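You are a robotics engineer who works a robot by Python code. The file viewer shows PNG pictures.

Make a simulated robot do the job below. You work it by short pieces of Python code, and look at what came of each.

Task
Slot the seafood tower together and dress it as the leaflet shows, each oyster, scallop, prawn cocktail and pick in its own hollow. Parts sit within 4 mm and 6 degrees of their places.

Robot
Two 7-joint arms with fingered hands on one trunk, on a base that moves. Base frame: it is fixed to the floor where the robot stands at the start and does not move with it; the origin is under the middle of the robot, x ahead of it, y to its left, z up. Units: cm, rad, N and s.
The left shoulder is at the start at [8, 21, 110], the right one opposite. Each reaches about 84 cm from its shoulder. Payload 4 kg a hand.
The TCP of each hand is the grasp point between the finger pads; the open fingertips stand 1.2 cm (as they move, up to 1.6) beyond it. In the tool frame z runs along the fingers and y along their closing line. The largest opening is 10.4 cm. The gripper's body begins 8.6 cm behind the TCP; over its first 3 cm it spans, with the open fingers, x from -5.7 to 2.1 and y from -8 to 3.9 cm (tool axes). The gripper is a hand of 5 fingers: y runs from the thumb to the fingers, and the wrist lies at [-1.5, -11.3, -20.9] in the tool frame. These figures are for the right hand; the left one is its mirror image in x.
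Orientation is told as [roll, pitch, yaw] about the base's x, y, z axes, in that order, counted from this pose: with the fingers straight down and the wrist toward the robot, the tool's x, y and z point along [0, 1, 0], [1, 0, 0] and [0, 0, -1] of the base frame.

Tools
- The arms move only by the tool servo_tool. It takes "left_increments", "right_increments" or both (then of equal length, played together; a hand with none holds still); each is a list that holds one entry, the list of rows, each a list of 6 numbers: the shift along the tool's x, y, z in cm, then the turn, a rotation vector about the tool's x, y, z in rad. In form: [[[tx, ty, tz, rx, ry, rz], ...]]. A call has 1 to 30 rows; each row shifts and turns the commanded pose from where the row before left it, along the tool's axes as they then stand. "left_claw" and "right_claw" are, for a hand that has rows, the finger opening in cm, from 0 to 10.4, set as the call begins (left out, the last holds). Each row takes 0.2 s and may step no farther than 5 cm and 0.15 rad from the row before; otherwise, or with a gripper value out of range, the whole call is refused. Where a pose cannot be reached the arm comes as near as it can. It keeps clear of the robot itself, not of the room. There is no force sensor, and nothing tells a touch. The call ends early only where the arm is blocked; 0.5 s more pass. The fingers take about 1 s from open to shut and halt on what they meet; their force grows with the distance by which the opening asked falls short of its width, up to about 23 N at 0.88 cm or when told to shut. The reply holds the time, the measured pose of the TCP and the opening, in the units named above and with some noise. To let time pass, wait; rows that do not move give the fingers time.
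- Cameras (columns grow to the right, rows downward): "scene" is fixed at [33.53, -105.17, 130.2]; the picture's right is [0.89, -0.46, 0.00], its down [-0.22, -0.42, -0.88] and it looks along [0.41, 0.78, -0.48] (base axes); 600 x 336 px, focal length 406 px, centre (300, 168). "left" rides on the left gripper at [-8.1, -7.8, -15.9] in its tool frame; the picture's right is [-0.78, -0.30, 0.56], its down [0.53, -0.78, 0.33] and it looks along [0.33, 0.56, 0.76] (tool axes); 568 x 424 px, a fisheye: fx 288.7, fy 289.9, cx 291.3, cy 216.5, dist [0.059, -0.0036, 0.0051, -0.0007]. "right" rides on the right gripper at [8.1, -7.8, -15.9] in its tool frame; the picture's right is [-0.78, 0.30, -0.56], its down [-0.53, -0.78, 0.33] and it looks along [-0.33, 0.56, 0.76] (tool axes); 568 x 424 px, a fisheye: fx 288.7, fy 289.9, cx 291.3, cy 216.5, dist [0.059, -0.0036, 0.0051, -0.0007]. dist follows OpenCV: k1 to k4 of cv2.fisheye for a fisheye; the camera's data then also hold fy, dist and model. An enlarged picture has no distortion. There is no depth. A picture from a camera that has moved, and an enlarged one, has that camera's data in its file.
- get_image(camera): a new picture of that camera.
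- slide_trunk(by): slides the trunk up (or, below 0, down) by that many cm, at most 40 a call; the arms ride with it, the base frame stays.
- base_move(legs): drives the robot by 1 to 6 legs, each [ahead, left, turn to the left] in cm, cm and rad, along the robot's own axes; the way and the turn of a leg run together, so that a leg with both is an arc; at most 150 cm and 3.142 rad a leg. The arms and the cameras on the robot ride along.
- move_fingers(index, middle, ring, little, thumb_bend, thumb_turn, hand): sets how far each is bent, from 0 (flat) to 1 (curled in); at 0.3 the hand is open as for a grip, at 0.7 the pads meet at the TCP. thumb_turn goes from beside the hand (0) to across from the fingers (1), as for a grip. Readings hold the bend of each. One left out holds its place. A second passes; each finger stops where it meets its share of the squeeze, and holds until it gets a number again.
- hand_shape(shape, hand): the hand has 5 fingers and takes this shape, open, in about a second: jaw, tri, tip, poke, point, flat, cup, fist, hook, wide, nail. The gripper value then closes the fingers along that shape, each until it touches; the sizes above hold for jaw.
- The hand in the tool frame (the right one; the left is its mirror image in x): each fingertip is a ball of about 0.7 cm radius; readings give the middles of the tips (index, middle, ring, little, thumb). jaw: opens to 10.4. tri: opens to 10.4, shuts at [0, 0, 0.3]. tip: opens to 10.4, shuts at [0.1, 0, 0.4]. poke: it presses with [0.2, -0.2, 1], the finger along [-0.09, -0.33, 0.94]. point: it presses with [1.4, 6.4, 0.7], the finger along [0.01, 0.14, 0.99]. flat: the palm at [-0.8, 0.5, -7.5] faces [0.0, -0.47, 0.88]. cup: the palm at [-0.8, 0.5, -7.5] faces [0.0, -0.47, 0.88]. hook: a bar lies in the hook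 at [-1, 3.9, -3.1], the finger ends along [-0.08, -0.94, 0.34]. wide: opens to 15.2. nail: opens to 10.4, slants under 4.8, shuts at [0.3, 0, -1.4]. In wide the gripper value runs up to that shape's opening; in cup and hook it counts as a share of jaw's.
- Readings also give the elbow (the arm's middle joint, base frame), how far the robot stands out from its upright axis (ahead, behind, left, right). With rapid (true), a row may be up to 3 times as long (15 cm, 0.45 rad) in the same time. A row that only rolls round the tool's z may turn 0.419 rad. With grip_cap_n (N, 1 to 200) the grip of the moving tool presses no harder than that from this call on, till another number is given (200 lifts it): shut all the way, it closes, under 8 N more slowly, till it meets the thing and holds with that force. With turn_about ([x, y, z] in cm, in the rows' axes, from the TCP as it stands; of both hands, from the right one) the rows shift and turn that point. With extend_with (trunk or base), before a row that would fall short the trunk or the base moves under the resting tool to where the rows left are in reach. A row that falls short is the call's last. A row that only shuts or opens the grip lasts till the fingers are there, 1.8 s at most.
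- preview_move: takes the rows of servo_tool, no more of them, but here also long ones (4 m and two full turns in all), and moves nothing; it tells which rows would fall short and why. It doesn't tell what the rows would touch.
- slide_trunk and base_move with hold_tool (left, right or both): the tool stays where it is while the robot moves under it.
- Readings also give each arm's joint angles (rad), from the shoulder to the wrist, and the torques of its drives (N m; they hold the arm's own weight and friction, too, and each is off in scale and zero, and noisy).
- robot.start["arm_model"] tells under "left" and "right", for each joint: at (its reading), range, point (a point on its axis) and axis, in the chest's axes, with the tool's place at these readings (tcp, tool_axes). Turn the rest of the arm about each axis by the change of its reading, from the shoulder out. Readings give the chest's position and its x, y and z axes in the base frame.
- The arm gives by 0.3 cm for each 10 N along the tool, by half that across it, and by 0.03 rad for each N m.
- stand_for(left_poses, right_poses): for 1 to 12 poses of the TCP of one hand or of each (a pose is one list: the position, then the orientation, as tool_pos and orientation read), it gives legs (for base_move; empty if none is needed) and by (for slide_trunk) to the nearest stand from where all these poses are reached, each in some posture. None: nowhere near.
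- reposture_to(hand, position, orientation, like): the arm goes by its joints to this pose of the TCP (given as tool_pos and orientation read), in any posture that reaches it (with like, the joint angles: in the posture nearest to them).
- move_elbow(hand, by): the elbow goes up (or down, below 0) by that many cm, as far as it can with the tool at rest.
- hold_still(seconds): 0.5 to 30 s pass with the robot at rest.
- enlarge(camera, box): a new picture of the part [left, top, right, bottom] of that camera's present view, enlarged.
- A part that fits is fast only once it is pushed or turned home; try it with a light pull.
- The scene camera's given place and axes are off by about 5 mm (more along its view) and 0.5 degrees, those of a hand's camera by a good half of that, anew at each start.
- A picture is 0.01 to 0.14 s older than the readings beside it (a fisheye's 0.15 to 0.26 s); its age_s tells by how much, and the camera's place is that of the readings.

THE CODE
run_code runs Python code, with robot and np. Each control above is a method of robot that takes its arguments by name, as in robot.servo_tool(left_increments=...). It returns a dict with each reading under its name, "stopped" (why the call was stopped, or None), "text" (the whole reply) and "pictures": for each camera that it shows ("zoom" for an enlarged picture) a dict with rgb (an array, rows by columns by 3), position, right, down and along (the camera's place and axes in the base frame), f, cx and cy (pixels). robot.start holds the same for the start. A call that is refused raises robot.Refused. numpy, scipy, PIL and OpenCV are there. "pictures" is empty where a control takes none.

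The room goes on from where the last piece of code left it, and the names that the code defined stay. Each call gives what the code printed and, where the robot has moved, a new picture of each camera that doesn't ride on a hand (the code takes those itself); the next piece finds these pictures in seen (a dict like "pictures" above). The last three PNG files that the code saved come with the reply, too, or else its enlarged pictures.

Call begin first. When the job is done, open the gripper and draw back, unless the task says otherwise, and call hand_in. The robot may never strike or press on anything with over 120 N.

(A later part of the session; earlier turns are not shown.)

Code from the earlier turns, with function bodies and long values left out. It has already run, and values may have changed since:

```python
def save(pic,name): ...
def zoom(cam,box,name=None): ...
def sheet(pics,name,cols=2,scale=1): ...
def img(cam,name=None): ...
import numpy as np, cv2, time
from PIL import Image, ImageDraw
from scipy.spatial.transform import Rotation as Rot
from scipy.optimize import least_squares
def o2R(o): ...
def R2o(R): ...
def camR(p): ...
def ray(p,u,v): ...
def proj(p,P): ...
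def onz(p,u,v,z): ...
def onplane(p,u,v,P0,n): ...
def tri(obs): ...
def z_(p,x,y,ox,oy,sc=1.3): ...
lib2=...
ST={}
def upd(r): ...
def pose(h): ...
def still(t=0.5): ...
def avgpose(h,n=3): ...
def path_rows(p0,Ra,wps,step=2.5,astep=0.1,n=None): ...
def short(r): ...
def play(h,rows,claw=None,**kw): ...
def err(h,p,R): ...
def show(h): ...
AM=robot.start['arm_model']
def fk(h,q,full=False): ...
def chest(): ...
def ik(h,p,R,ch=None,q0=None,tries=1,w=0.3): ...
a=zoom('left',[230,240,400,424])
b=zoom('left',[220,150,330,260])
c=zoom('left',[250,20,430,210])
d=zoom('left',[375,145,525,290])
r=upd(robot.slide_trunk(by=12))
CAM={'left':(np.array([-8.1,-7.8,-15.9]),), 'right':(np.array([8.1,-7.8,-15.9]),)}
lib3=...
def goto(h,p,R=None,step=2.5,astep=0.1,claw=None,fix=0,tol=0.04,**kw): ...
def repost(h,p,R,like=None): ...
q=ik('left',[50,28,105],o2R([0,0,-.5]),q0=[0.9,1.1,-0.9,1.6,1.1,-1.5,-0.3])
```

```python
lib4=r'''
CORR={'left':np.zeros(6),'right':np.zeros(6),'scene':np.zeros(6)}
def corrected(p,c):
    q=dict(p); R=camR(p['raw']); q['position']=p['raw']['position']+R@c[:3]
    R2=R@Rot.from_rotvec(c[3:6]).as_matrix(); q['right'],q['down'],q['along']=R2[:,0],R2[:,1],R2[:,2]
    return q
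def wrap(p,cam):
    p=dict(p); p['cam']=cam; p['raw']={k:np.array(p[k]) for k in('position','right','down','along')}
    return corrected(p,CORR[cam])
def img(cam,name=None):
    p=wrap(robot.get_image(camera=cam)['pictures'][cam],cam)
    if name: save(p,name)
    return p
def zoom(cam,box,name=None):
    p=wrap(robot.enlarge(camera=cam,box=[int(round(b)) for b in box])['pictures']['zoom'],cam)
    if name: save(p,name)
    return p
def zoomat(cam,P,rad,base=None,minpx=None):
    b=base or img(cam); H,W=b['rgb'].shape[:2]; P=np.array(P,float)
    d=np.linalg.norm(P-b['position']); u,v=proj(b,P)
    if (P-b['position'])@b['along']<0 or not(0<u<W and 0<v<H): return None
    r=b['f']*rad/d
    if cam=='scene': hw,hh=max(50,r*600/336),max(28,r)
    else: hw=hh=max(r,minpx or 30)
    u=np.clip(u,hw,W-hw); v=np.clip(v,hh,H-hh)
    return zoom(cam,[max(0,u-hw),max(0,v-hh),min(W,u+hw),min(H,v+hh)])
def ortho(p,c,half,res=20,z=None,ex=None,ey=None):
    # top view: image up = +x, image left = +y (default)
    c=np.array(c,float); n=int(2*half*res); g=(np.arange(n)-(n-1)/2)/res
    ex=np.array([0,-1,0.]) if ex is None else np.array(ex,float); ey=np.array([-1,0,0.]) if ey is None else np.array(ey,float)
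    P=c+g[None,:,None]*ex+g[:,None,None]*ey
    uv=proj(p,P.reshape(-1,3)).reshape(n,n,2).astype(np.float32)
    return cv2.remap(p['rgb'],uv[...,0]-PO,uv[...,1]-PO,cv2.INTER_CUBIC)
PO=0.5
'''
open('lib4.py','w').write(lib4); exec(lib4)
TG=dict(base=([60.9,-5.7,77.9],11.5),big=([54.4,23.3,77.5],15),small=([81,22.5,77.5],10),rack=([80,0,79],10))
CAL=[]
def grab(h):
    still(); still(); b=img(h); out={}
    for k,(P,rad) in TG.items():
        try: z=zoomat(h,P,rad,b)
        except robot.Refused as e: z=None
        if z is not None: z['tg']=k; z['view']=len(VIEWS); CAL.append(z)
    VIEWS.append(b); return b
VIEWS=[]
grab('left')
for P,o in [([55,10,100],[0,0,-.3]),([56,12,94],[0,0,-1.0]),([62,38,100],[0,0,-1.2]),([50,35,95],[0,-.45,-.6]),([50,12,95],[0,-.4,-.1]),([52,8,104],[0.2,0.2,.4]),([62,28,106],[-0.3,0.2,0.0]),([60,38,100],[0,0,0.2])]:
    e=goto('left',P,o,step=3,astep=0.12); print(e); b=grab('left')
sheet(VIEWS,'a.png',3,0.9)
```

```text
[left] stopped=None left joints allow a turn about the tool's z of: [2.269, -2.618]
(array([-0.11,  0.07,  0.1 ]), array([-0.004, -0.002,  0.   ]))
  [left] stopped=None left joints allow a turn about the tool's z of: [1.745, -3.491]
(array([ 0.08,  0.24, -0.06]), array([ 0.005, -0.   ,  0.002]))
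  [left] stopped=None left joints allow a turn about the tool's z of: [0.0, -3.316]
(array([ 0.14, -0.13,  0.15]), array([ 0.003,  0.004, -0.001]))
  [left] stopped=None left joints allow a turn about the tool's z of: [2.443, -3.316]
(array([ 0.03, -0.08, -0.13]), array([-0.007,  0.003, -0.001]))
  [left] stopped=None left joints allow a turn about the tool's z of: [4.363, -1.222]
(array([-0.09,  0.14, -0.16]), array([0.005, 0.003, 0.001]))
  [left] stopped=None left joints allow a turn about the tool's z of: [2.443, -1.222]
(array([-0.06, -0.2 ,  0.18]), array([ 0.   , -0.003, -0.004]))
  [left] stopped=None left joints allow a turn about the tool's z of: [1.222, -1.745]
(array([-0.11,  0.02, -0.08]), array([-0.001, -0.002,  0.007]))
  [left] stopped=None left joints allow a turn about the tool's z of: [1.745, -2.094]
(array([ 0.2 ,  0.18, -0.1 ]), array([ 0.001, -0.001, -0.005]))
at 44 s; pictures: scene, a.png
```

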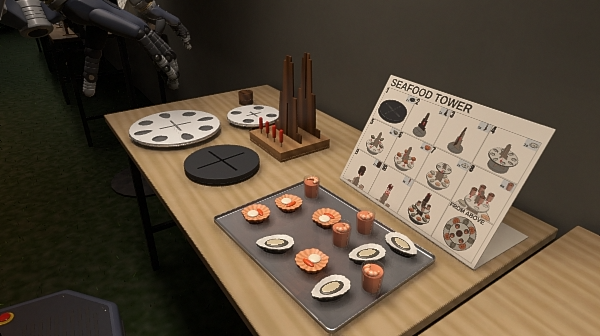

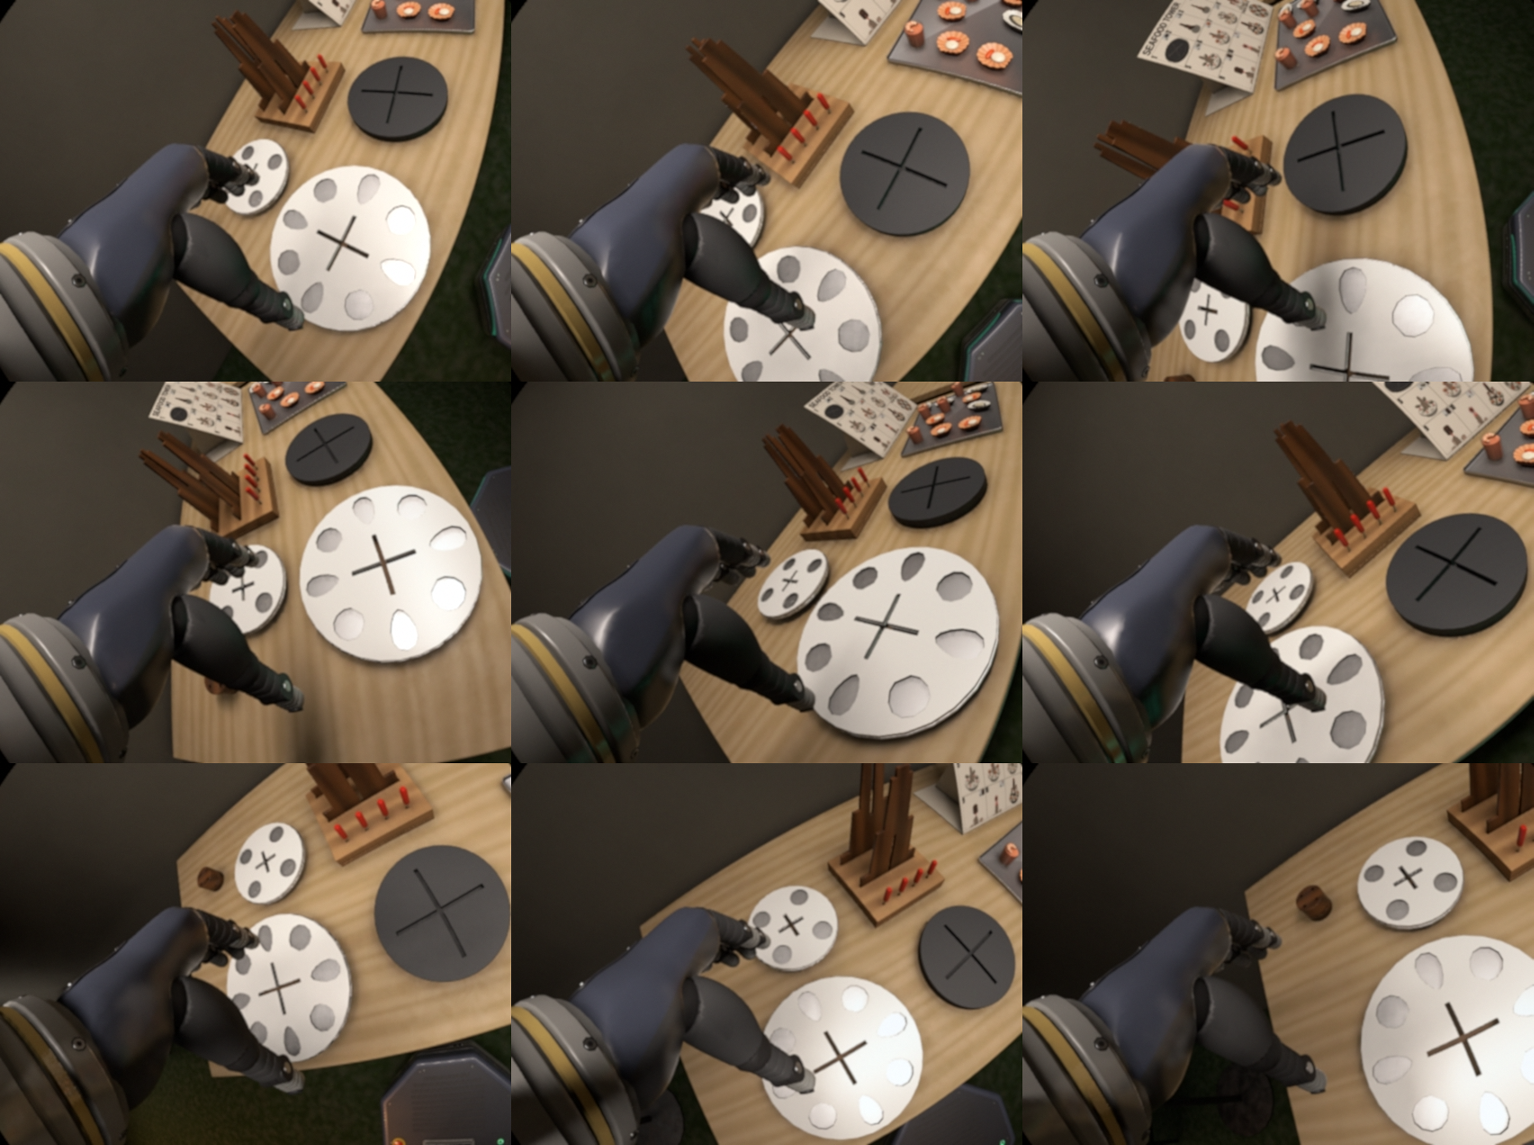

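```python
def short(r):
    L=[l for l in r['text'].split('\n') if not any(l.startswith(k) for k in ('time_s','left_','right_','trunk travel','robot x','stands out','chest ')) and 'joints allow a turn' not in l]
    return ' | '.join(L)
goto('left',[45,48,105],[0,0,0.0],step=3,astep=.12); show('left')
q=ik('right',[50,-28,105],o2R([0,0,.5]),q0=[1.2,1.3,-1.2,1.74,1.4,-1.3,0]); print(q)
repost('right',[50,-28,105],[0,0,.5],q[0]); show('right')
n0=len(VIEWS); grab('right')
for P,o in [([55,-18,98],[0,0,.3]),([56,-15,94],[0,0,1.0]),([60,8,100],[0,0,1.0]),([52,5,97],[0,-.45,.6]),([50,-18,93],[0,-.4,.1]),([55,-12,104],[-0.2,0.2,-.4]),([60,6,104],[0.3,0.1,0.0]),([58,10,100],[0,0,0.2])]:
    e=goto('right',P,o,step=3,astep=0.12); b=grab('right')
goto('right',[45,-35,108],[0,0,.2],step=3,astep=.12); still()
sb=img('scene')
for k,(P,rad) in TG.items():
    z=zoomat('scene',P,rad*0.55,sb); z['tg']=k; z['view']=len(VIEWS); CAL.append(z)
VIEWS.append(sb)
sheet(VIEWS[n0:-1],'a.png',3,0.9)
```

```text
left pos [45.1, 48.14, 105.01] ori [-0.001, 0.003, -0.004] open 10.38 q [1.506, 1.197, -1.014, 1.611, 1.232, -1.461, -0.103] elb [8.2, 48.38, 110.25]
(array([ 1.203,  1.341, -1.218,  1.729,  1.417, -1.302, -0.048]), 0.0, 0.66, array([ 16.621, -48.62 , 114.562]))
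repost None 
right pos [50.03, -28.14, 105.08] ori [0.003, 0.001, 0.497] open 10.38 q [1.194, 1.306, -1.183, 1.74, 1.386, -1.34, -0.045] elb [16.93, -48.44, 113.72]
at 76 s; pictures: scene, a.png
```

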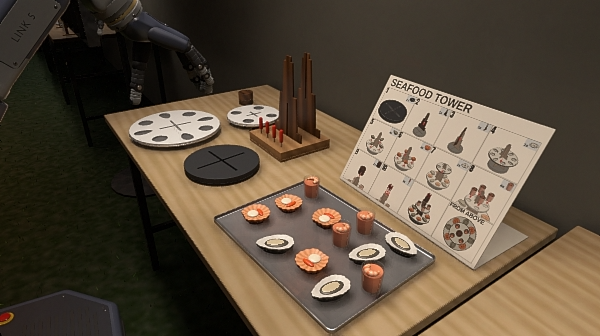

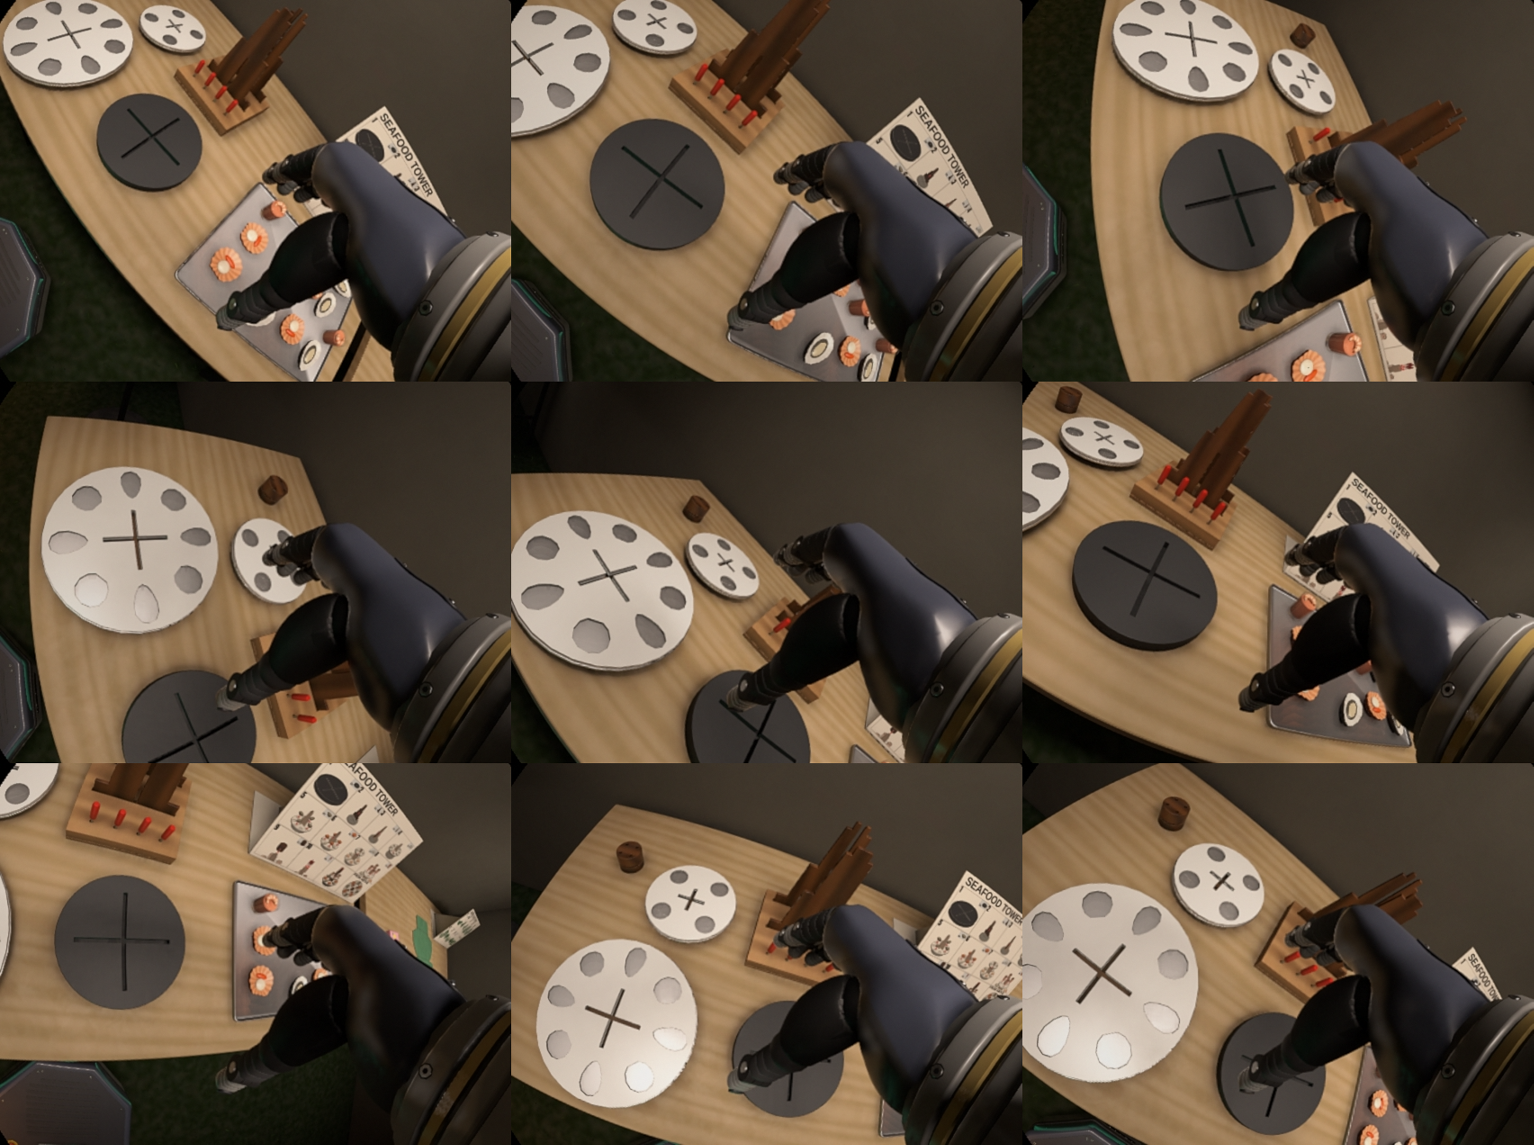

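```python
def get(tg,view): 
    for z in CAL:
        if z['tg']==tg and z['view']==view: return z
def det_cross(z,c,L,res=30):
    half=L+2.5; o=ortho(z,c,half,res); g=cv2.GaussianBlur(o.astype(np.float32).mean(2),(0,0),1.0)
    return o
ims=[]
for tg,half,vs in (('big',15,[0,3,12,18]),('small',10,[6,8,16,18]),('base',11,[1,5,10,18])):
    for v in vs:
        z=get(tg,v); ims.append(cv2.resize(ortho(z,TG[tg][0],half,20),(380,380),interpolation=cv2.INTER_AREA))
sheet(ims,'a.png',4)
```

```text
at 76 s; pictures: a.png
```

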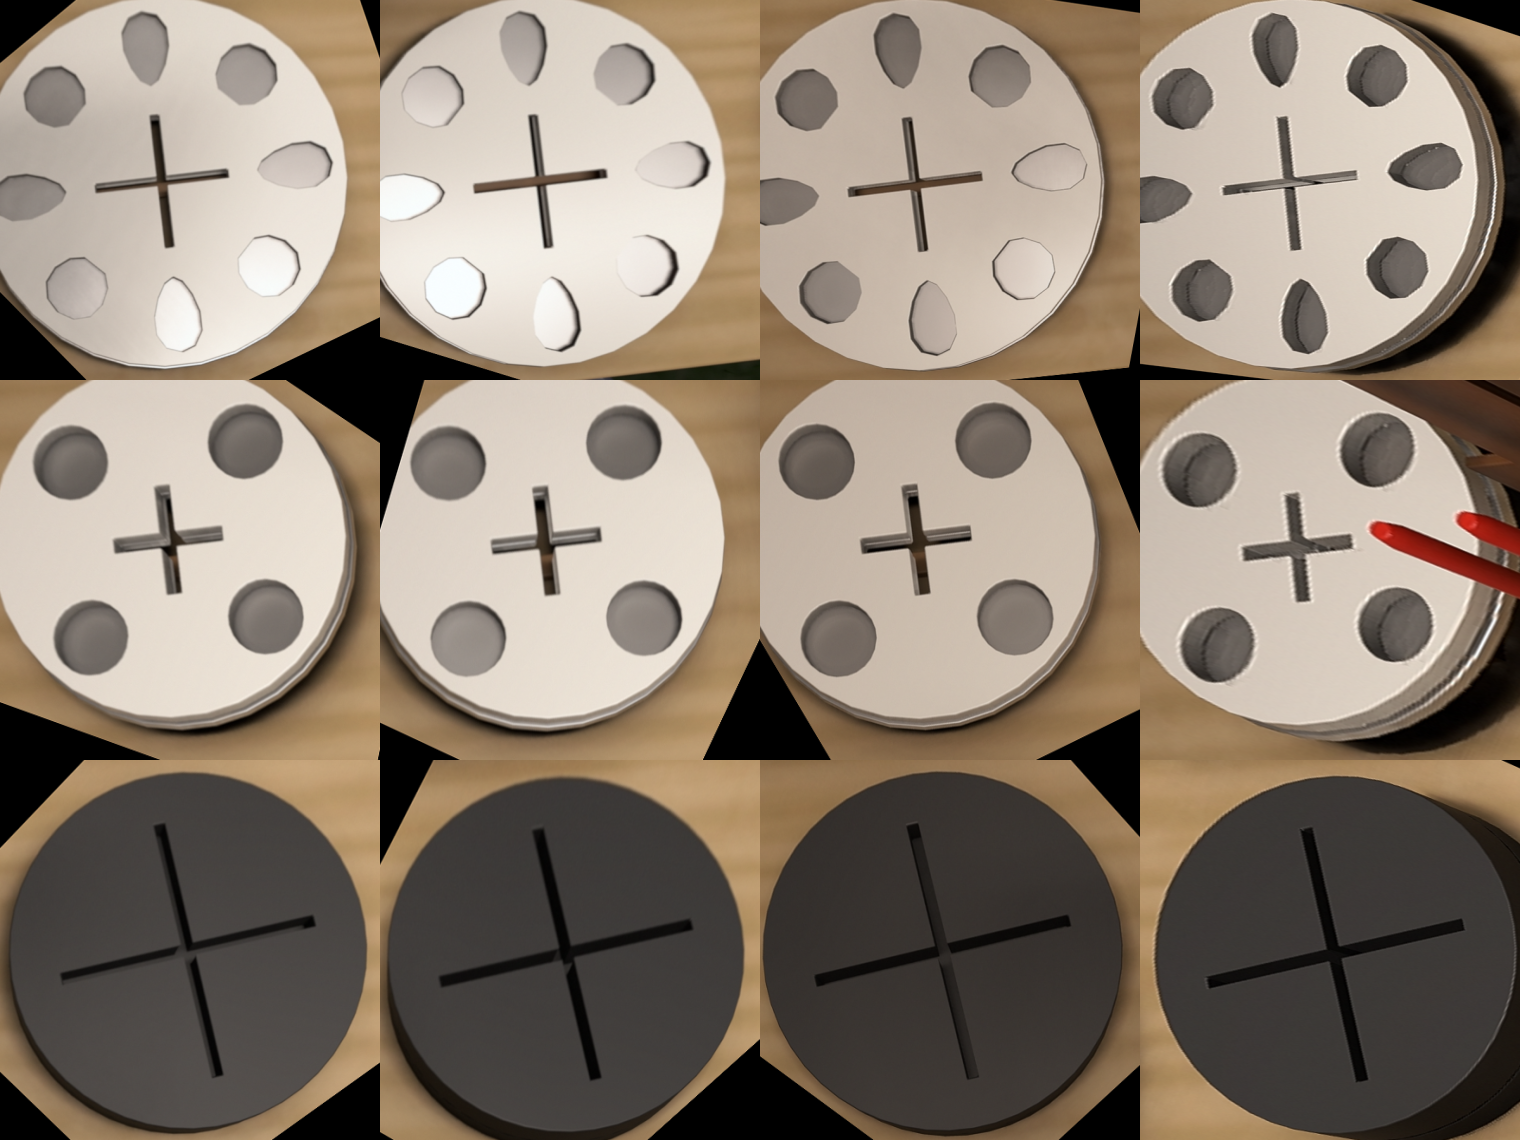

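```python
lib5=r'''
from scipy.ndimage import map_coordinates
HM={'left':np.array([(0,470),(120,450),(330,275),(410,275),(530,335),(510,410),(440,425),(510,505),(620,590),(622,675),(540,665),(345,570),(270,700),(270,763),(0,763)])/1.8,
    'right':np.array([(1022,460),(930,455),(700,270),(630,275),(515,330),(540,410),(610,425),(530,520),(420,625),(440,675),(560,620),(695,565),(770,700),(770,763),(1022,763)])/1.8}
def rz(a): return Rot.from_euler('z',a).as_matrix()
def cross_edges(L,w,n=7):
    P=[];N=[]
    for k in range(4):
        R=rz(k*np.pi/2)
        for t in np.linspace(w+0.45,L-0.3,n):
            for s in(1,-1): P.append(R@[t,s*w,0]); N.append(R@[0,s,0])
        for t in(-0.4*w,0,0.4*w): P.append(R@[L,t,0]); N.append(R@[1,0,0])
    return np.array(P),np.array(N)
def circ_edges(c,r,n=16):
    a=np.arange(n)*2*np.pi/n; N=np.stack([np.cos(a),np.sin(a),0*a],1); return np.array(c)+r*N,N
def gray(p):
    if 'g' not in p: p['g']=cv2.GaussianBlur(p['rgb'].astype(np.float32).mean(2),(0,0),0.7)
    return p['g']
def first_edge(p,P,N,rng=0.25,thr=0.12,n=41):
    # from outside (+N) inwards: first drop in brightness; returns pixel & ok
    g=gray(p); H,W=g.shape; t=np.linspace(rng,-rng,n)
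    Q=P[:,None,:]+t[None,:,None]*N[:,None,:]; uv=proj(p,Q.reshape(-1,3)).reshape(len(P),n,2)
    I=map_coordinates(g,[uv[...,1]-PO,uv[...,0]-PO],order=1,mode='nearest')
    ins=(uv[...,0].min(1)>1)&(uv[...,1].min(1)>1)&(uv[...,0].max(1)<W-1)&(uv[...,1].max(1)<H-1)
    out=np.zeros((len(P),2)); ok=np.zeros(len(P),bool); off=np.zeros(len(P))
    for i in range(len(P)):
        if not ins[i]: continue
        y=I[i]; ref=y[:4].mean(); j=np.argmax(y<ref*(1-thr))
        if y[j]>=ref*(1-thr) or j<4: continue
        d=-np.gradient(y); k=j
        while k<n-2 and d[k+1]>d[k]: k+=1
        while k>1 and d[k-1]>d[k]: k-=1
        if k<2 or k>n-3: continue
        a=max(0,k-3); b=min(n,k+4); wts=np.maximum(d[a:b]-0.5*d[k],0); kk=(wts*np.arange(a,b)).sum()/max(wts.sum(),1e-9)
        off[i]=np.interp(kk,np.arange(n),t); out[i]=proj(p,P[i]+off[i]*N[i]); ok[i]=True
    return out,ok,off
def edge_res(p,P,N,uv):
    # distance (cm) between the viewing ray through uv and the edge line (through P, tangent z x N)
    T=np.cross([0,0,1.],N) if N.shape[1]==3 else None
    return line_res(p,P,T,uv)
def rays(p,uv):
    d=np.stack([(uv[:,0]-p['cx'])/p['f'],(uv[:,1]-p['cy'])/p['f'],np.ones(len(uv))],1); d/=np.linalg.norm(d,axis=1)[:,None]
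    return d@camR(p).T
def line_res(p,P,T,uv):
    d=rays(p,uv); m=np.cross(T,d); m/=np.linalg.norm(m,axis=1)[:,None]
    return ((P-p['position'])*m).sum(1)
def draw(p,polys,col=(0,255,0),sc=1,im=None,pts=None):
    im=cv2.resize(p['rgb'],None,fx=sc,fy=sc,interpolation=cv2.INTER_CUBIC) if im is None else im
    for L in polys:
        uv=proj(p,np.array(L))*sc-0.5
        cv2.polylines(im,[np.round(uv*16).astype(np.int32)],False,col,1,cv2.LINE_AA,4)
    if pts is not None:
        for q in np.atleast_2d(proj(p,np.array(pts)))*sc-0.5: cv2.circle(im,tuple(int(x) for x in np.round(q*16)),40,col,1,cv2.LINE_AA,4)
    return im
'''
open('lib5.py','w').write(lib5); exec(lib5)
M0={'base':[60.8,-5.65,77.9,0.225,7.45,0.33],'big':[55.1,25.5,77.5,0.11,5.25,0.36],'small':[81.55,23.6,77.5,0.11,2.87,0.37,6.5,1.95]}
def model(tg,m):
    P,N=cross_edges(m[4],m[5],7 if tg!='small' else 4)
    if tg=='small':
        for k in range(4):
            a,b=circ_edges(rz(np.pi/4+k*np.pi/2)@[m[6],0,0],m[7]); P=np.r_[P,a]; N=np.r_[N,b]
    R=rz(m[3]); return P@R.T+m[:3],N@R.T
def visible(z,P):
    if z['cam']=='scene': return np.ones(len(P),bool)
    uv=proj(VIEWS[z['view']],P); poly=HM[z['cam']].astype(np.float32)
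    return np.array([cv2.pointPolygonTest(poly,(float(u),float(v)),False)<0 for u,v in uv])
OBS=[]
for z in CAL:
    if z['tg']=='rack': continue
    m=np.array(M0[z['tg']]); P,N=model(z['tg'],m); vis=visible(z,P)
    if vis.mean()<0.5: continue
    g=gray(z); best=None
    for dx in np.arange(-.7,.71,.07):
        for dy in np.arange(-.7,.71,.07):
            a=proj(z,P[vis]+[dx,dy,0]+.15*N[vis]); b=proj(z,P[vis]+[dx,dy,0]-.15*N[vis])
            sc=(map_coordinates(g,[a[:,1]-PO,a[:,0]-PO],order=1,mode='nearest')-map_coordinates(g,[b[:,1]-PO,b[:,0]-PO],order=1,mode='nearest')).mean()
            if best is None or sc>best[0]: best=(sc,dx,dy)
    uv,ok,off=first_edge(z,P+[best[1],best[2],0],N,0.33); ok&=vis
    if ok.mean()>0.4: OBS.append((z,uv,ok))
    print(z['cam'],z['view'],z['tg'],np.round(best,2),ok.sum(),len(ok))
```

```text
left 0 base [51.44  0.    0.  ] 68 68
left 0 big [128.03   0.07   0.  ] 68 68
left 1 base [44.91  0.14  0.  ] 68 68
left 1 big [101.09   0.07   0.07] 34 68
left 2 base [48.65  0.07  0.21] 68 68
left 2 big [69.95  0.14  0.  ] 62 68
left 2 small [108.78   0.7    0.07] 80 108
left 3 base [42.92  0.07  0.49] 68 68
left 3 big [148.66   0.     0.14] 68 68
left 4 base [38.21 -0.21  0.63] 68 68
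left 4 big [129.63   0.     0.14] 68 68
left 4 small [118.47   0.7    0.21] 108 108
left 5 base [48.89 -0.07  0.14] 68 68
left 5 big [107.18   0.07   0.21] 34 68
left 5 small [101.5    0.7    0.21] 99 108
left 6 base [34.4   0.42 -0.21] 68 68
left 6 big [115.15   0.21  -0.07] 68 68
left 6 small [47.71  0.7   0.  ] 69 108
left 7 base [55.69  0.35  0.07] 67 68
left 7 big [142.33   0.21   0.14] 61 68
left 7 small [37.1   0.7   0.21] 54 108
left 8 big [137.29   0.14   0.07] 68 68
left 8 small [48.1   0.7   0.14] 92 108
right 9 base [40.58 -0.21  0.28] 68 68
right 9 big [84.83 -0.35  0.7 ] 68 68
right 9 small [45.94  0.63  0.7 ] 84 108
right 10 base [32.16  0.07  0.42] 68 68
right 10 big [83.86 -0.21  0.7 ] 68 68
right 10 small [18.87  0.7   0.7 ] 67 108
right 11 base [34.86 -0.28  0.07] 68 68
right 11 big [106.2   -0.49   0.63] 68 68
right 11 small [72.84  0.56  0.7 ] 103 108
right 12 base [33.76  0.    0.35] 62 68
right 12 big [106.73  -0.28   0.56] 68 68
right 13 base [34.92 -0.07  0.35] 55 68
right 13 big [88.27 -0.28  0.56] 68 68
right 13 small [44.3  0.7  0.7] 94 108
right 14 base [31.67  0.    0.28] 68 68
right 14 small [12.08  0.7   0.7 ] 42 108
right 15 base [29.6   0.49  0.35] 68 68
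right 15 small [20.45  0.7   0.7 ] 46 108
right 16 big [107.46   0.     0.42] 68 68
right 16 small [36.21  0.7   0.7 ] 74 108
right 17 base [37.22  0.35  0.49] 31 68
right 17 big [103.3    0.     0.49] 68 68
right 17 small [29.71  0.7   0.7 ] 68 108
scene 18 base [45.46 -0.14 -0.28] 68 68
scene 18 big [53.57 -0.14  0.7 ] 49 68
scene 18 small [96.25  0.63  0.56] 108 108
at 76 s; pictures: none, as the robot has not moved
```

```python
def unpack(x):
    C={'left':x[0:6],'right':x[6:12],'scene':x[12:18]}
    M={'base':x[18:24],'big':x[24:30],'small':x[30:38]}
    return C,M
def resid(x,detail=False):
    C,M=unpack(x); MM={k:model(k,M[k]) for k in M}; out=[]
    for z,uv,ok in OBS:
        P,N=MM[z['tg']]; out.append(edge_res(corrected(z,C[z['cam']]),P[ok],N[ok],uv[ok]))
    if detail: return out
    pri=[C[k][:3]/s*0.03 for k,s in(('left',.3),('right',.3),('scene',.6))]+[C[k][3:]/s*0.03 for k,s in(('left',.005),('right',.005),('scene',.009))]
    return np.concatenate(out+pri)
x0=np.r_[np.zeros(18),M0['base'],M0['big'],M0['small']]
o=least_squares(resid,x0,loss='soft_l1',f_scale=0.02,x_scale='jac',max_nfev=40)
C,M=unpack(o.x)
for k in C: print(k,np.round(C[k],4))
for k in M: print(k,np.round(M[k],4))
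for (z,uv,ok),r in zip(OBS,resid(o.x,True)): print(z['cam'][0],z['view'],z['tg'],'%.3f'%np.median(np.abs(r)),end='; ')
```

```text
left [ 0.24   0.168  0.113 -0.    -0.004  0.   ]
right [ 0.016  0.268  0.305 -0.004  0.003  0.005]
scene [ 0.055  0.667 -0.031  0.003  0.003 -0.005]
base [61.121 -5.68  77.214  0.227  7.616  0.352]
big [55.173 25.692 77.279  0.116  5.303  0.383]
small [82.481 23.881 77.279  0.116  2.889  0.398  6.584  1.95 ]
l 0 base 0.064; l 0 big 0.042; l 1 base 0.072; l 1 big 0.036; l 2 base 0.019; l 2 big 0.023; l 2 small 0.017; l 3 base 0.024; l 3 big 0.021; l 4 base 0.045; l 4 big 0.021; l 4 small 0.021; l 5 base 0.063; l 5 big 0.063; l 5 small 0.060; l 6 base 0.019; l 6 big 0.042; l 6 small 0.040; l 7 base 0.049; l 7 big 0.027; l 7 small 0.046; l 8 big 0.027; l 8 small 0.019; r 9 base 0.041; r 9 big 0.049; r 9 small 0.013; r 10 base 0.065; r 10 big 0.063; r 10 small 0.082; r 11 base 0.051; r 11 big 0.050; r 11 small 0.012; r 12 base 0.020; r 12 big 0.048; r 13 base 0.018; r 13 big 0.060; r 13 small 0.071; r 14 base 0.065; r 15 base 0.063; r 15 small 0.047; r 16 big 0.087; r 16 small 0.075; r 17 base 0.014; r 17 big 0.028; r 17 small 0.038; s 18 base 0.009; s 18 big 0.009; s 18 small 0.012;
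at 76 s; pictures: none, as the robot has not moved
```

```python
from scipy.sparse import lil_matrix
def redetect(C,M):
    OBS=[]
    for z in CAL:
        if z['tg']=='rack': continue
        zc=corrected(z,C[z['cam']]); P,N=model(z['tg'],M[z['tg']]); vis=visible(z,P)
        if vis.mean()<0.5: continue
        uv,ok,off=first_edge(zc,P,N,0.3); ok&=vis
        if ok.mean()>0.4: OBS.append((z,uv,ok))
    return OBS
OBS=redetect(C,M)
def resid2(x,detail=False):
    C,M=unpack(x); MM={k:model(k,M[k]) for k in M}; out=[]; V=x[38:].reshape(-1,6)
    for z,uv,ok in OBS:
        P,N=MM[z['tg']]; c=C[z['cam']]+(V[z['view']] if z['cam']!='scene' else 0)
        out.append(edge_res(corrected(z,c),P[ok],N[ok],uv[ok]))
    if detail: return out
    sg=0.06
    pri=[C[k][:3]/s*sg for k,s in(('left',.3),('right',.3),('scene',.6))]+[C[k][3:]/s*sg for k,s in(('left',.005),('right',.005),('scene',.009))]
    r=np.concatenate(out); r=np.sign(r)*np.sqrt(2*0.02**2*(np.sqrt(1+(r/0.02)**2)-1))
    return np.concatenate([r]+pri+[(V/np.array([.025,.025,.025,.001,.001,.001])*sg).ravel()])
x1=np.r_[o.x,np.zeros(18*6)]
o2=least_squares(resid2,x1,x_scale='jac',max_nfev=25)
C,M=unpack(o2.x)
for k in C: print(k,[round(float(a),4) for a in C[k]])
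for k in M: print(k,[round(float(a),4) for a in M[k]])
print(o2.x[38:].reshape(-1,6).std(0)*1000)
print([round(float(np.median(np.abs(r))),3) for r in resid2(o2.x,True)])
cov=np.linalg.inv(o2.jac.T@o2.jac)*0.06**2; print(np.sqrt(np.diag(cov))[:38].round(4))
for h in ('left','right'):
    A=[];B=[];Ps=[];Os=[]
    for i in range(8):
        still(); p,R=pose(h); pic=img(h); A.append(R.T@(pic['raw']['position']-p)); B.append(R.T@camR(pic['raw'])); Ps.append(p); Os.append(ST[h+'_orientation'])
    print(h,np.mean(A,0),np.std(A,0),Rot.from_matrix(B).mean().as_matrix().T.round(4),np.std(Rot.from_matrix(B).as_rotvec(),0)*1000,np.std(Ps,0),np.std(Os,0)*1000)
```

```text
left [0.2308, 0.1584, -0.0013, 0.0004, -0.0049, -0.0009]
right [0.0454, 0.1863, 0.3005, -0.0055, 0.0028, 0.003]
scene [-0.1871, 0.2215, -0.2791, 0.0008, 0.0054, -0.0075]
base [61.0901, -5.7048, 77.3629, 0.2279, 7.6068, 0.3532]
big [55.1555, 25.6755, 77.3194, 0.1176, 5.309, 0.39]
small [82.5069, 23.8888, 77.3357, 0.1178, 2.9017, 0.405, 6.5993, 1.9747]
[17.577 17.608 18.135  1.096  0.771  0.602]
[0.012, 0.019, 0.006, 0.006, 0.015, 0.014, 0.011, 0.017, 0.014, 0.02, 0.025, 0.013, 0.017, 0.013, 0.012, 0.006, 0.012, 0.008, 0.009, 0.011, 0.012, 0.014, 0.011, 0.007, 0.054, 0.006, 0.013, 0.023, 0.007, 0.005, 0.016, 0.007, 0.006, 0.016, 0.003, 0.015, 0.01, 0.017, 0.037, 0.013, 0.009, 0.015, 0.008, 0.015, 0.008, 0.006, 0.009, 0.01]
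[0.038 0.031 0.04  0.001 0.001 0.001 0.037 0.034 0.039 0.001 0.001 0.001 0.128 0.102 0.148 0.001 0.001 0.001 0.025 0.025 0.043 0.001 0.009 0.003 0.025 0.025
 0.041 0.001 0.007 0.003 0.033 0.03  0.045 0.001 0.007 0.004 0.007 0.003]
left [ -7.858  -7.747 -15.724] [0.003 0.    0.   ] [[-0.776 -0.294  0.558]
 [ 0.534 -0.777  0.333]
 [ 0.336  0.556  0.76 ]] [0.018 0.041 0.02 ] [0. 0. 0.] [0. 0. 0.]
right [  8.146  -7.836 -15.863] [0. 0. 0.] [[-0.777  0.296 -0.556]
 [-0.533 -0.778  0.331]
 [-0.335  0.554  0.762]] [0.02  0.009 0.028] [0. 0. 0.] [0. 0. 0.]
at 84 s; pictures: scene
```

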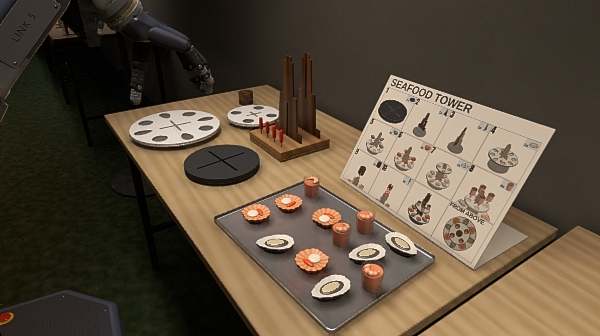

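```python
CORR['left']=C['left'].copy(); CORR['right']=C['right'].copy(); CORR['scene']=C['scene'].copy(); MOD={k:M[k].copy() for k in M}
def line(h):
    p,R=pose(h); pic=img(h); c,Cx=chest(); a,B=fk(h,ST[h+'_joint angles'])
    cam=pic['raw']['position']; Rc=camR(pic['raw'])
    print(h,'tcp',p,'ori',ST[h+'_orientation'],'cam',cam,'cam_in_tool',R.T@(cam-p),'fk-tcp',c+Cx@a-p,'chest',c,ST['robot x, y, heading'])
h='right'
line(h)
for i in range(3):
    play(h,[[0,0,0,0,0,0]]); line(h); still(); line(h)
for i in range(3):
    play(h,[[1,0,0,0,0,0]]); still(); line(h)
    play(h,[[-1,0,0,0,0,0]]); still(); line(h)
line('left')
```

```text
right tcp [ 44.97 -35.02 108.1 ] ori [0.003, -0.001, 0.204] cam [ 35.64 -28.68 123.98] cam_in_tool [  8.146  -7.836 -15.863] fk-tcp [-0.378  0.16   0.14 ] chest [  0.1   -0.05 122.1 ] [-0.1, -0.04, 0.002]
right tcp [ 44.97 -35.02 108.1 ] ori [0.003, -0.001, 0.204] cam [ 35.64 -28.68 123.98] cam_in_tool [  8.146  -7.836 -15.863] fk-tcp [-0.378  0.16   0.14 ] chest [  0.1   -0.05 122.1 ] [-0.1, -0.04, 0.002]
right tcp [ 44.97 -35.02 108.1 ] ori [0.003, -0.001, 0.204] cam [ 35.64 -28.68 123.98] cam_in_tool [  8.146  -7.836 -15.863] fk-tcp [-0.378  0.16   0.14 ] chest [  0.1   -0.05 122.1 ] [-0.1, -0.04, 0.002]
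right tcp [ 44.97 -35.02 108.1 ] ori [0.003, -0.001, 0.204] cam [ 35.64 -28.68 123.98] cam_in_tool [  8.146  -7.836 -15.863] fk-tcp [-0.378  0.16   0.14 ] chest [  0.1   -0.05 122.1 ] [-0.1, -0.04, 0.002]
right tcp [ 44.97 -35.02 108.1 ] ori [0.003, -0.001, 0.204] cam [ 35.64 -28.68 123.98] cam_in_tool [  8.146  -7.836 -15.863] fk-tcp [-0.378  0.16   0.14 ] chest [  0.1   -0.05 122.1 ] [-0.1, -0.04, 0.002]
right tcp [ 44.97 -35.02 108.1 ] ori [0.003, -0.001, 0.204] cam [ 35.64 -28.68 123.98] cam_in_tool [  8.146  -7.836 -15.863] fk-tcp [-0.378  0.16   0.14 ] chest [  0.1   -0.05 122.1 ] [-0.1, -0.04, 0.002]
right tcp [ 44.97 -35.02 108.1 ] ori [0.003, -0.001, 0.204] cam [ 35.64 -28.68 123.98] cam_in_tool [  8.146  -7.836 -15.863] fk-tcp [-0.378  0.16   0.14 ] chest [  0.1   -0.05 122.1 ] [-0.1, -0.04, 0.002]
right tcp [ 44.67 -34.03 108.  ] ori [0.003, -0.001, 0.204] cam [ 35.43 -27.61 123.99] cam_in_tool [  8.207  -7.732 -15.973] fk-tcp [-0.283  0.065  0.31 ] chest [  0.1   -0.04 122.07] [-0.1, -0.04, 0.002]
right tcp [ 45.05 -34.85 108.06] ori [0.003, -0.001, 0.204] cam [ 35.7  -28.57 124.06] cam_in_tool [  8.092  -7.868 -15.984] fk-tcp [-0.436  0.     0.247] chest [  0.09  -0.05 122.07] [-0.1, -0.04, 0.002]
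right tcp [ 44.87 -33.81 108.11] ori [0.003, -0.001, 0.204] cam [ 35.54 -27.36 124.02] cam_in_tool [  8.254  -7.814 -15.893] fk-tcp [-0.403  0.009  0.165] chest [  0.09  -0.04 122.07] [-0.1, -0.04, 0.002]
right tcp [ 44.88 -34.93 108.06] ori [0.003, -0.001, 0.204] cam [ 35.62 -28.46 124.07] cam_in_tool [  8.26   -7.741 -15.993] fk-tcp [-0.222  0.154  0.238] chest [  0.1   -0.05 122.07] [-0.1, -0.04, 0.002]
right tcp [ 44.77 -33.9  108.05] ori [0.003, -0.001, 0.204] cam [ 35.4  -27.5  124.04] cam_in_tool [  8.213  -7.863 -15.973] fk-tcp [-0.341  0.084  0.28 ] chest [  0.1   -0.04 122.07] [-0.1, -0.04, 0.002]
right tcp [ 44.96 -35.04 108.04] ori [0.003, -0.001, 0.204] cam [ 35.69 -28.61 123.98] cam_in_tool [  8.222  -7.759 -15.923] fk-tcp [-0.326  0.186  0.208] chest [  0.1   -0.05 122.07] [-0.1, -0.04, 0.002]
left tcp [ 45.09  48.02 105.05] ori [-0.001, 0.005, -0.004] cam [ 37.4   40.2  120.82] cam_in_tool [ -7.866  -7.737 -15.724] fk-tcp [-0.329  0.233 -0.011] chest [  0.1   -0.05 122.07] [-0.1, -0.04, 0.002]
at 94 s; pictures: scene
```

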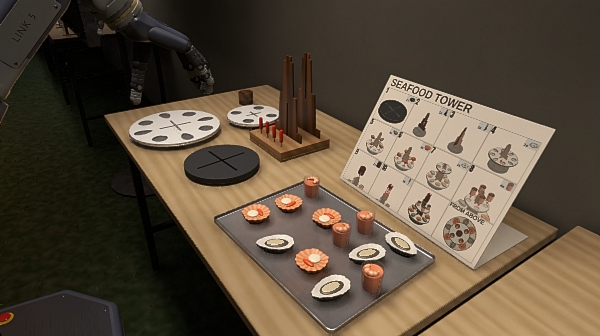

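```python
def fit_planar(zs,tg,m,free=(0,1,3),rng=0.3,it=2,vis=None):
    m=np.array(m,float); free=list(free)
    for _ in range(it):
        P,N=model(tg,m); ob=[]
        for z in zs:
            uv,ok,off=first_edge(z,P,N,rng)
            if vis is not None: ok&=vis(z,P)
            ob.append((z,uv,ok))
        def f(x):
            mm=m.copy(); mm[free]=x; P,N=model(tg,mm)
            return np.concatenate([edge_res(z,P[ok],N[ok],uv[ok]) for z,uv,ok in ob])
        o=least_squares(f,m[free],loss='soft_l1',f_scale=0.015); m[free]=o.x
    return m,float(np.median(np.abs(o.fun))),len(o.fun)
h='right'
goto(h,[55,-18,95],[0,0,.3]); 
D=[]
for i in range(12):
    d=np.random.default_rng(i//2).normal(size=3); d/=np.linalg.norm(d)
    play(h,[list(d*(1 if i%2==0 else -1))+[0,0,0]]); still()
    z=zoomat(h,MOD['base'][:3],10); m,e,n=fit_planar([z],'base',MOD['base'])
    p,R=pose(h); cam=z['raw']['position']
    print((m-MOD['base'])[[0,1,3]],round(e,3),'tcp',p,ST[h+'_orientation'],'cam',cam,'in tool',R.T@(cam-p),(Rot.from_matrix(R.T@camR(z['raw'])@CAM[h][1].T).as_rotvec()*1000).round(1))
```

```text
[0.008 0.044 0.001] 0.005 tcp [ 54.86 -17.69  93.98] [-0.004, 0.004, 0.302] cam [ 45.02 -12.26 109.94] in tool [  8.047  -7.843 -15.961] [-2.3  2.1 -1.8]
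[ 0.002 -0.075 -0.001] 0.01 tcp [ 55.13 -17.83  94.97] [-0.006, 0.004, 0.302] cam [ 45.27 -12.42 110.96] in tool [  8.002  -7.869 -16.007] [-1.   3.8  0.8]
[ 0.069 -0.036  0.   ] 0.01 tcp [ 55.82 -17.22  94.65] [-0.004, 0.004, 0.302] cam [ 46.01 -11.8  110.44] in tool [  8.029  -7.817 -15.791] [-2.1  2.8 -1. ]
[-0.083  0.154  0.001] 0.008 tcp [ 55.02 -17.81  94.79] [-0.004, 0.004, 0.302] cam [ 45.17 -12.19 110.82] in tool [  8.231  -7.797 -16.032] [-2.1  2.3 -1.1]
[-0.072  0.051  0.   ] 0.007 tcp [ 54.31 -17.89  95.44] [-0.004, 0.004, 0.303] cam [ 44.47 -12.3  111.35] in tool [  8.208  -7.787 -15.912] [-1.5  2.9  0.5]
[0.033 0.059 0.001] 0.008 tcp [ 55.19 -17.92  94.88] [-0.004, 0.004, 0.303] cam [ 45.34 -12.29 110.79] in tool [  8.249  -7.785 -15.912] [-1.1  1.   0. ]
[-0.022 -0.016  0.   ] 0.006 tcp [ 54.19 -17.59  94.83] [-0.006, 0.004, 0.302] cam [ 44.38 -12.02 110.74] in tool [  8.14   -7.773 -15.928] [-1.2  4.3 -0.4]
[-0.054  0.029  0.   ] 0.01 tcp [ 55.08 -17.9   95.  ] [-0.004, 0.004, 0.302] cam [ 45.29 -12.34 110.96] in tool [  8.156  -7.757 -15.962] [ 0.4  2.4 -1. ]
[-0.01  -0.059  0.001] 0.006 tcp [ 55.12 -18.27  94.1 ] [-0.004, 0.005, 0.302] cam [ 45.33 -12.78 109.96] in tool [  8.09   -7.793 -15.854] [-2.1  1.2 -0.7]
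[-0.018 -0.032  0.001] 0.008 tcp [ 55.32 -17.79  94.92] [-0.004, 0.005, 0.302] cam [ 45.33 -12.34 110.82] in tool [  8.111  -7.996 -15.893] [-2.6  2.  -1.7]
[-0.024 -0.045 -0.002] 0.007 tcp [ 54.5  -18.68  94.98] [-0.004, 0.004, 0.301] cam [ 44.6  -13.15 111.02] in tool [  8.152  -7.879 -16.041] [-1.5  2.4  0.5]
[-0.043 -0.041  0.001] 0.008 tcp [ 55.18 -17.94  95.01] [-0.006, 0.004, 0.301] cam [ 45.24 -12.39 110.77] in tool [  8.153  -7.911 -15.778] [-2.6  3.9 -2.3]
at 110 s; pictures: scene, 316_zoom.png, 320_zoom.png, 324_zoom.png
```

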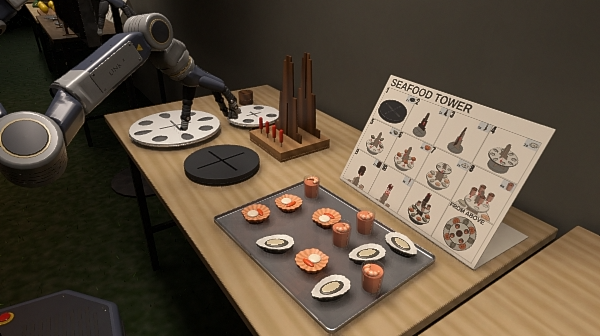

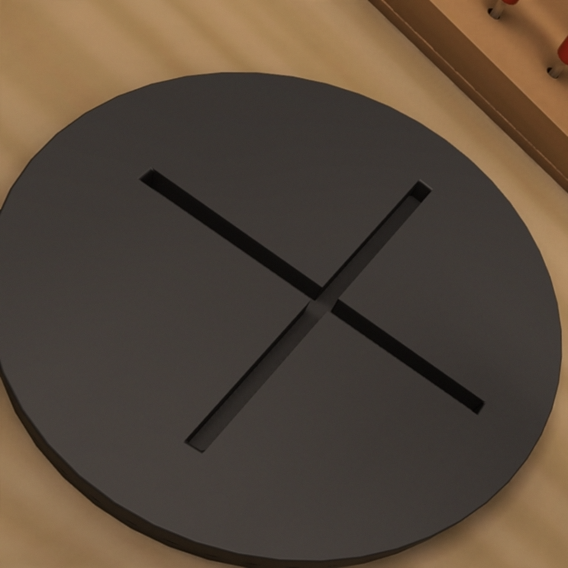

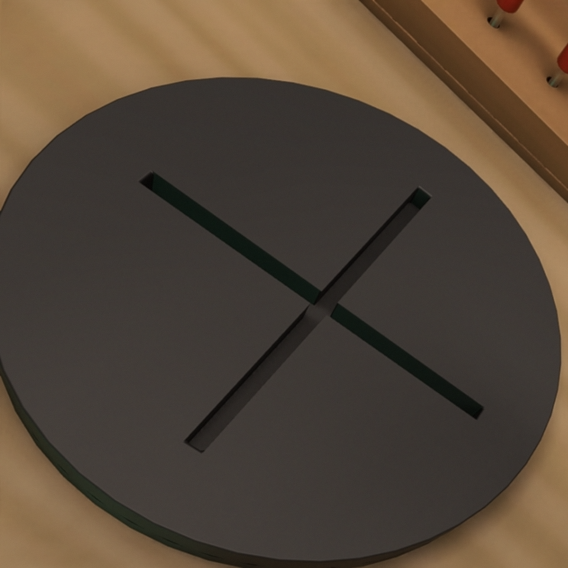

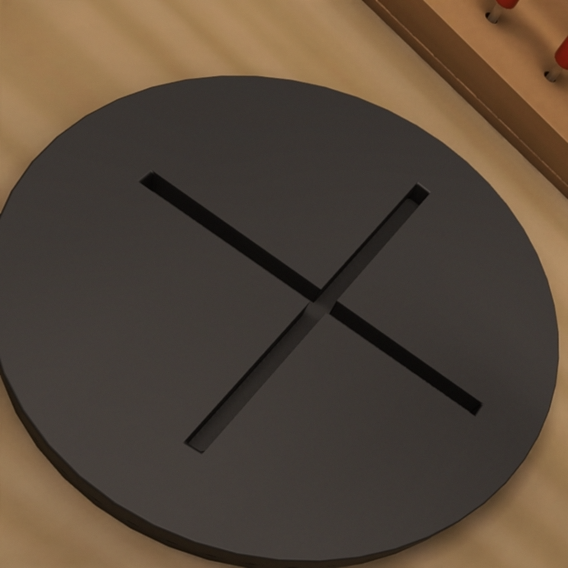

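```python
lib6=r'''
CMD={}
def sync(h): CMD[h]=pose(h)
def cmd(h):
    if h not in CMD: sync(h)
    return CMD[h][0].copy(),CMD[h][1].copy()
def integ(h,rows):
    p,R=cmd(h)
    for r in rows: p=p+R@np.array(r[:3]); R=R@Rot.from_rotvec(r[3:]).as_matrix()
    CMD[h]=(p,R)
def play2(rows,claw={},**kw):
    n=len(next(iter(rows.values()))); r=None
    for h in rows: cmd(h)
    for i in range(0,n,30):
        a=dict(kw)
        for h in rows:
            a[h+'_increments']=[rows[h][i:i+30]]
            if claw.get(h) is not None and i==0: a[h+'_claw']=float(claw[h])
        r=upd(robot.servo_tool(**a)); s=short(r)
        for h in rows: integ(h,rows[h][i:i+30])
        if r['stopped'] or s.strip(): print('  %s stopped=%s %s'%(list(rows),r['stopped'],s))
        bad=bool(r['stopped']) or 'short' in s
        for h in rows:
            e,w=err(h,*CMD[h])
            if bad or np.linalg.norm(e)>1.0 or np.linalg.norm(w)>0.08: print('  off cmd',h,e,w,'resync' if bad else '')
            if bad: sync(h)
        if bad: r['stopped']=r['stopped'] or 'short'; break
    return r
def play(h,rows,claw=None,**kw): return play2({h:rows},{h:claw},**kw)
def asR(R,Ra): return Ra if R is None else (o2R(R) if np.ndim(R)==1 else R)
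def goto(h,p,R=None,step=2.5,astep=0.1,claw=None,n=None,**kw):
    p0,Ra=cmd(h); R=asR(R,Ra)
    r=play(h,path_rows(p0,Ra,[(p,R)],step,astep,n),claw,**kw)
    if r['stopped']: raise RuntimeError('stopped: %s'%r['stopped'])
    return err(h,p,R)
def via(h,wps,step=2.5,astep=0.1,claw=None,**kw):
    p0,Ra=cmd(h); W=[]; Rl=Ra
    for p,R in wps: Rl=asR(R,Rl); W.append((p,Rl))
    r=play(h,path_rows(p0,Ra,W,step,astep),claw,**kw)
    if r['stopped']: raise RuntimeError('stopped: %s'%r['stopped'])
    return err(h,*W[-1])
def rel(h,d,w=(0,0,0),about=None,**kw):
    p0,Ra=cmd(h); W=Rot.from_rotvec(w).as_matrix(); a=p0 if about is None else np.array(about,float)
    return goto(h,a+W@(p0-a)+np.array(d,float),W@Ra,**kw)
def claw(h,w,n=1,**kw):
    r=play(h,[[0,0,0,0,0,0]]*n,w,**kw); return ST[h+'_opening']
def repost(h,p,R,like=None):
    o=R if np.ndim(R)==1 else R2o(R)
    a=dict(hand=h,position=[float(x) for x in p],orientation=[float(x) for x in o])
    if like is not None: a['like']=[float(x) for x in like]
    r=upd(robot.reposture_to(**a)); print('repost',r['stopped'],short(r))
    if r['stopped']: sync(h); raise RuntimeError('stopped')
    CMD[h]=(np.array(p,float),o2R(o)); return r
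def trunk(by,**kw):
    r=upd(robot.slide_trunk(by=float(by),**kw)); print('trunk',r['stopped'],short(r),ST['chest position']); still(); sync('left'); sync('right'); return r
def drive(legs,**kw):
    r=upd(robot.base_move(legs=[[float(x) for x in l] for l in legs],**kw)); still(); print('drive',r['stopped'],short(r),ST['robot x, y, heading']); sync('left'); sync('right'); return r
def nopic(): Image.fromarray(np.zeros((8,8,3),np.uint8)).save('none.png')
def grid(im,res,half,step=1,col=(0,255,255)):
    im=im.copy(); n=im.shape[0]
    for k in np.arange(-int(half/step),int(half/step)+1)*step:
        x=int(round((n-1)/2+k*res))
        for a in np.arange(-int(half/step),int(half/step)+1)*step:
            y=int(round((n-1)/2+a*res)); cv2.circle(im,(x,y),2 if (k==0 or a==0) else 1,col,-1)
    return im
'''
open('lib6.py','w').write(lib6); exec(lib6)
sync('left'); sync('right')
goto('right',[58,-22,104],[0,-.3,.2]); goto('left',[58,28,104],[0,-.3,-.2]); still()
UC=[85,1.5,91]
ZR=zoomat('right',UC,17); ZL=zoomat('left',UC,17); ZS=zoom('scene',[195,45,405,163])
sheet([ZL,ZR],'a.png',2,1.4); sheet([ZS],'b.png',1,2.4)
```

```text
at 115 s; pictures: scene, a.png, b.png
```

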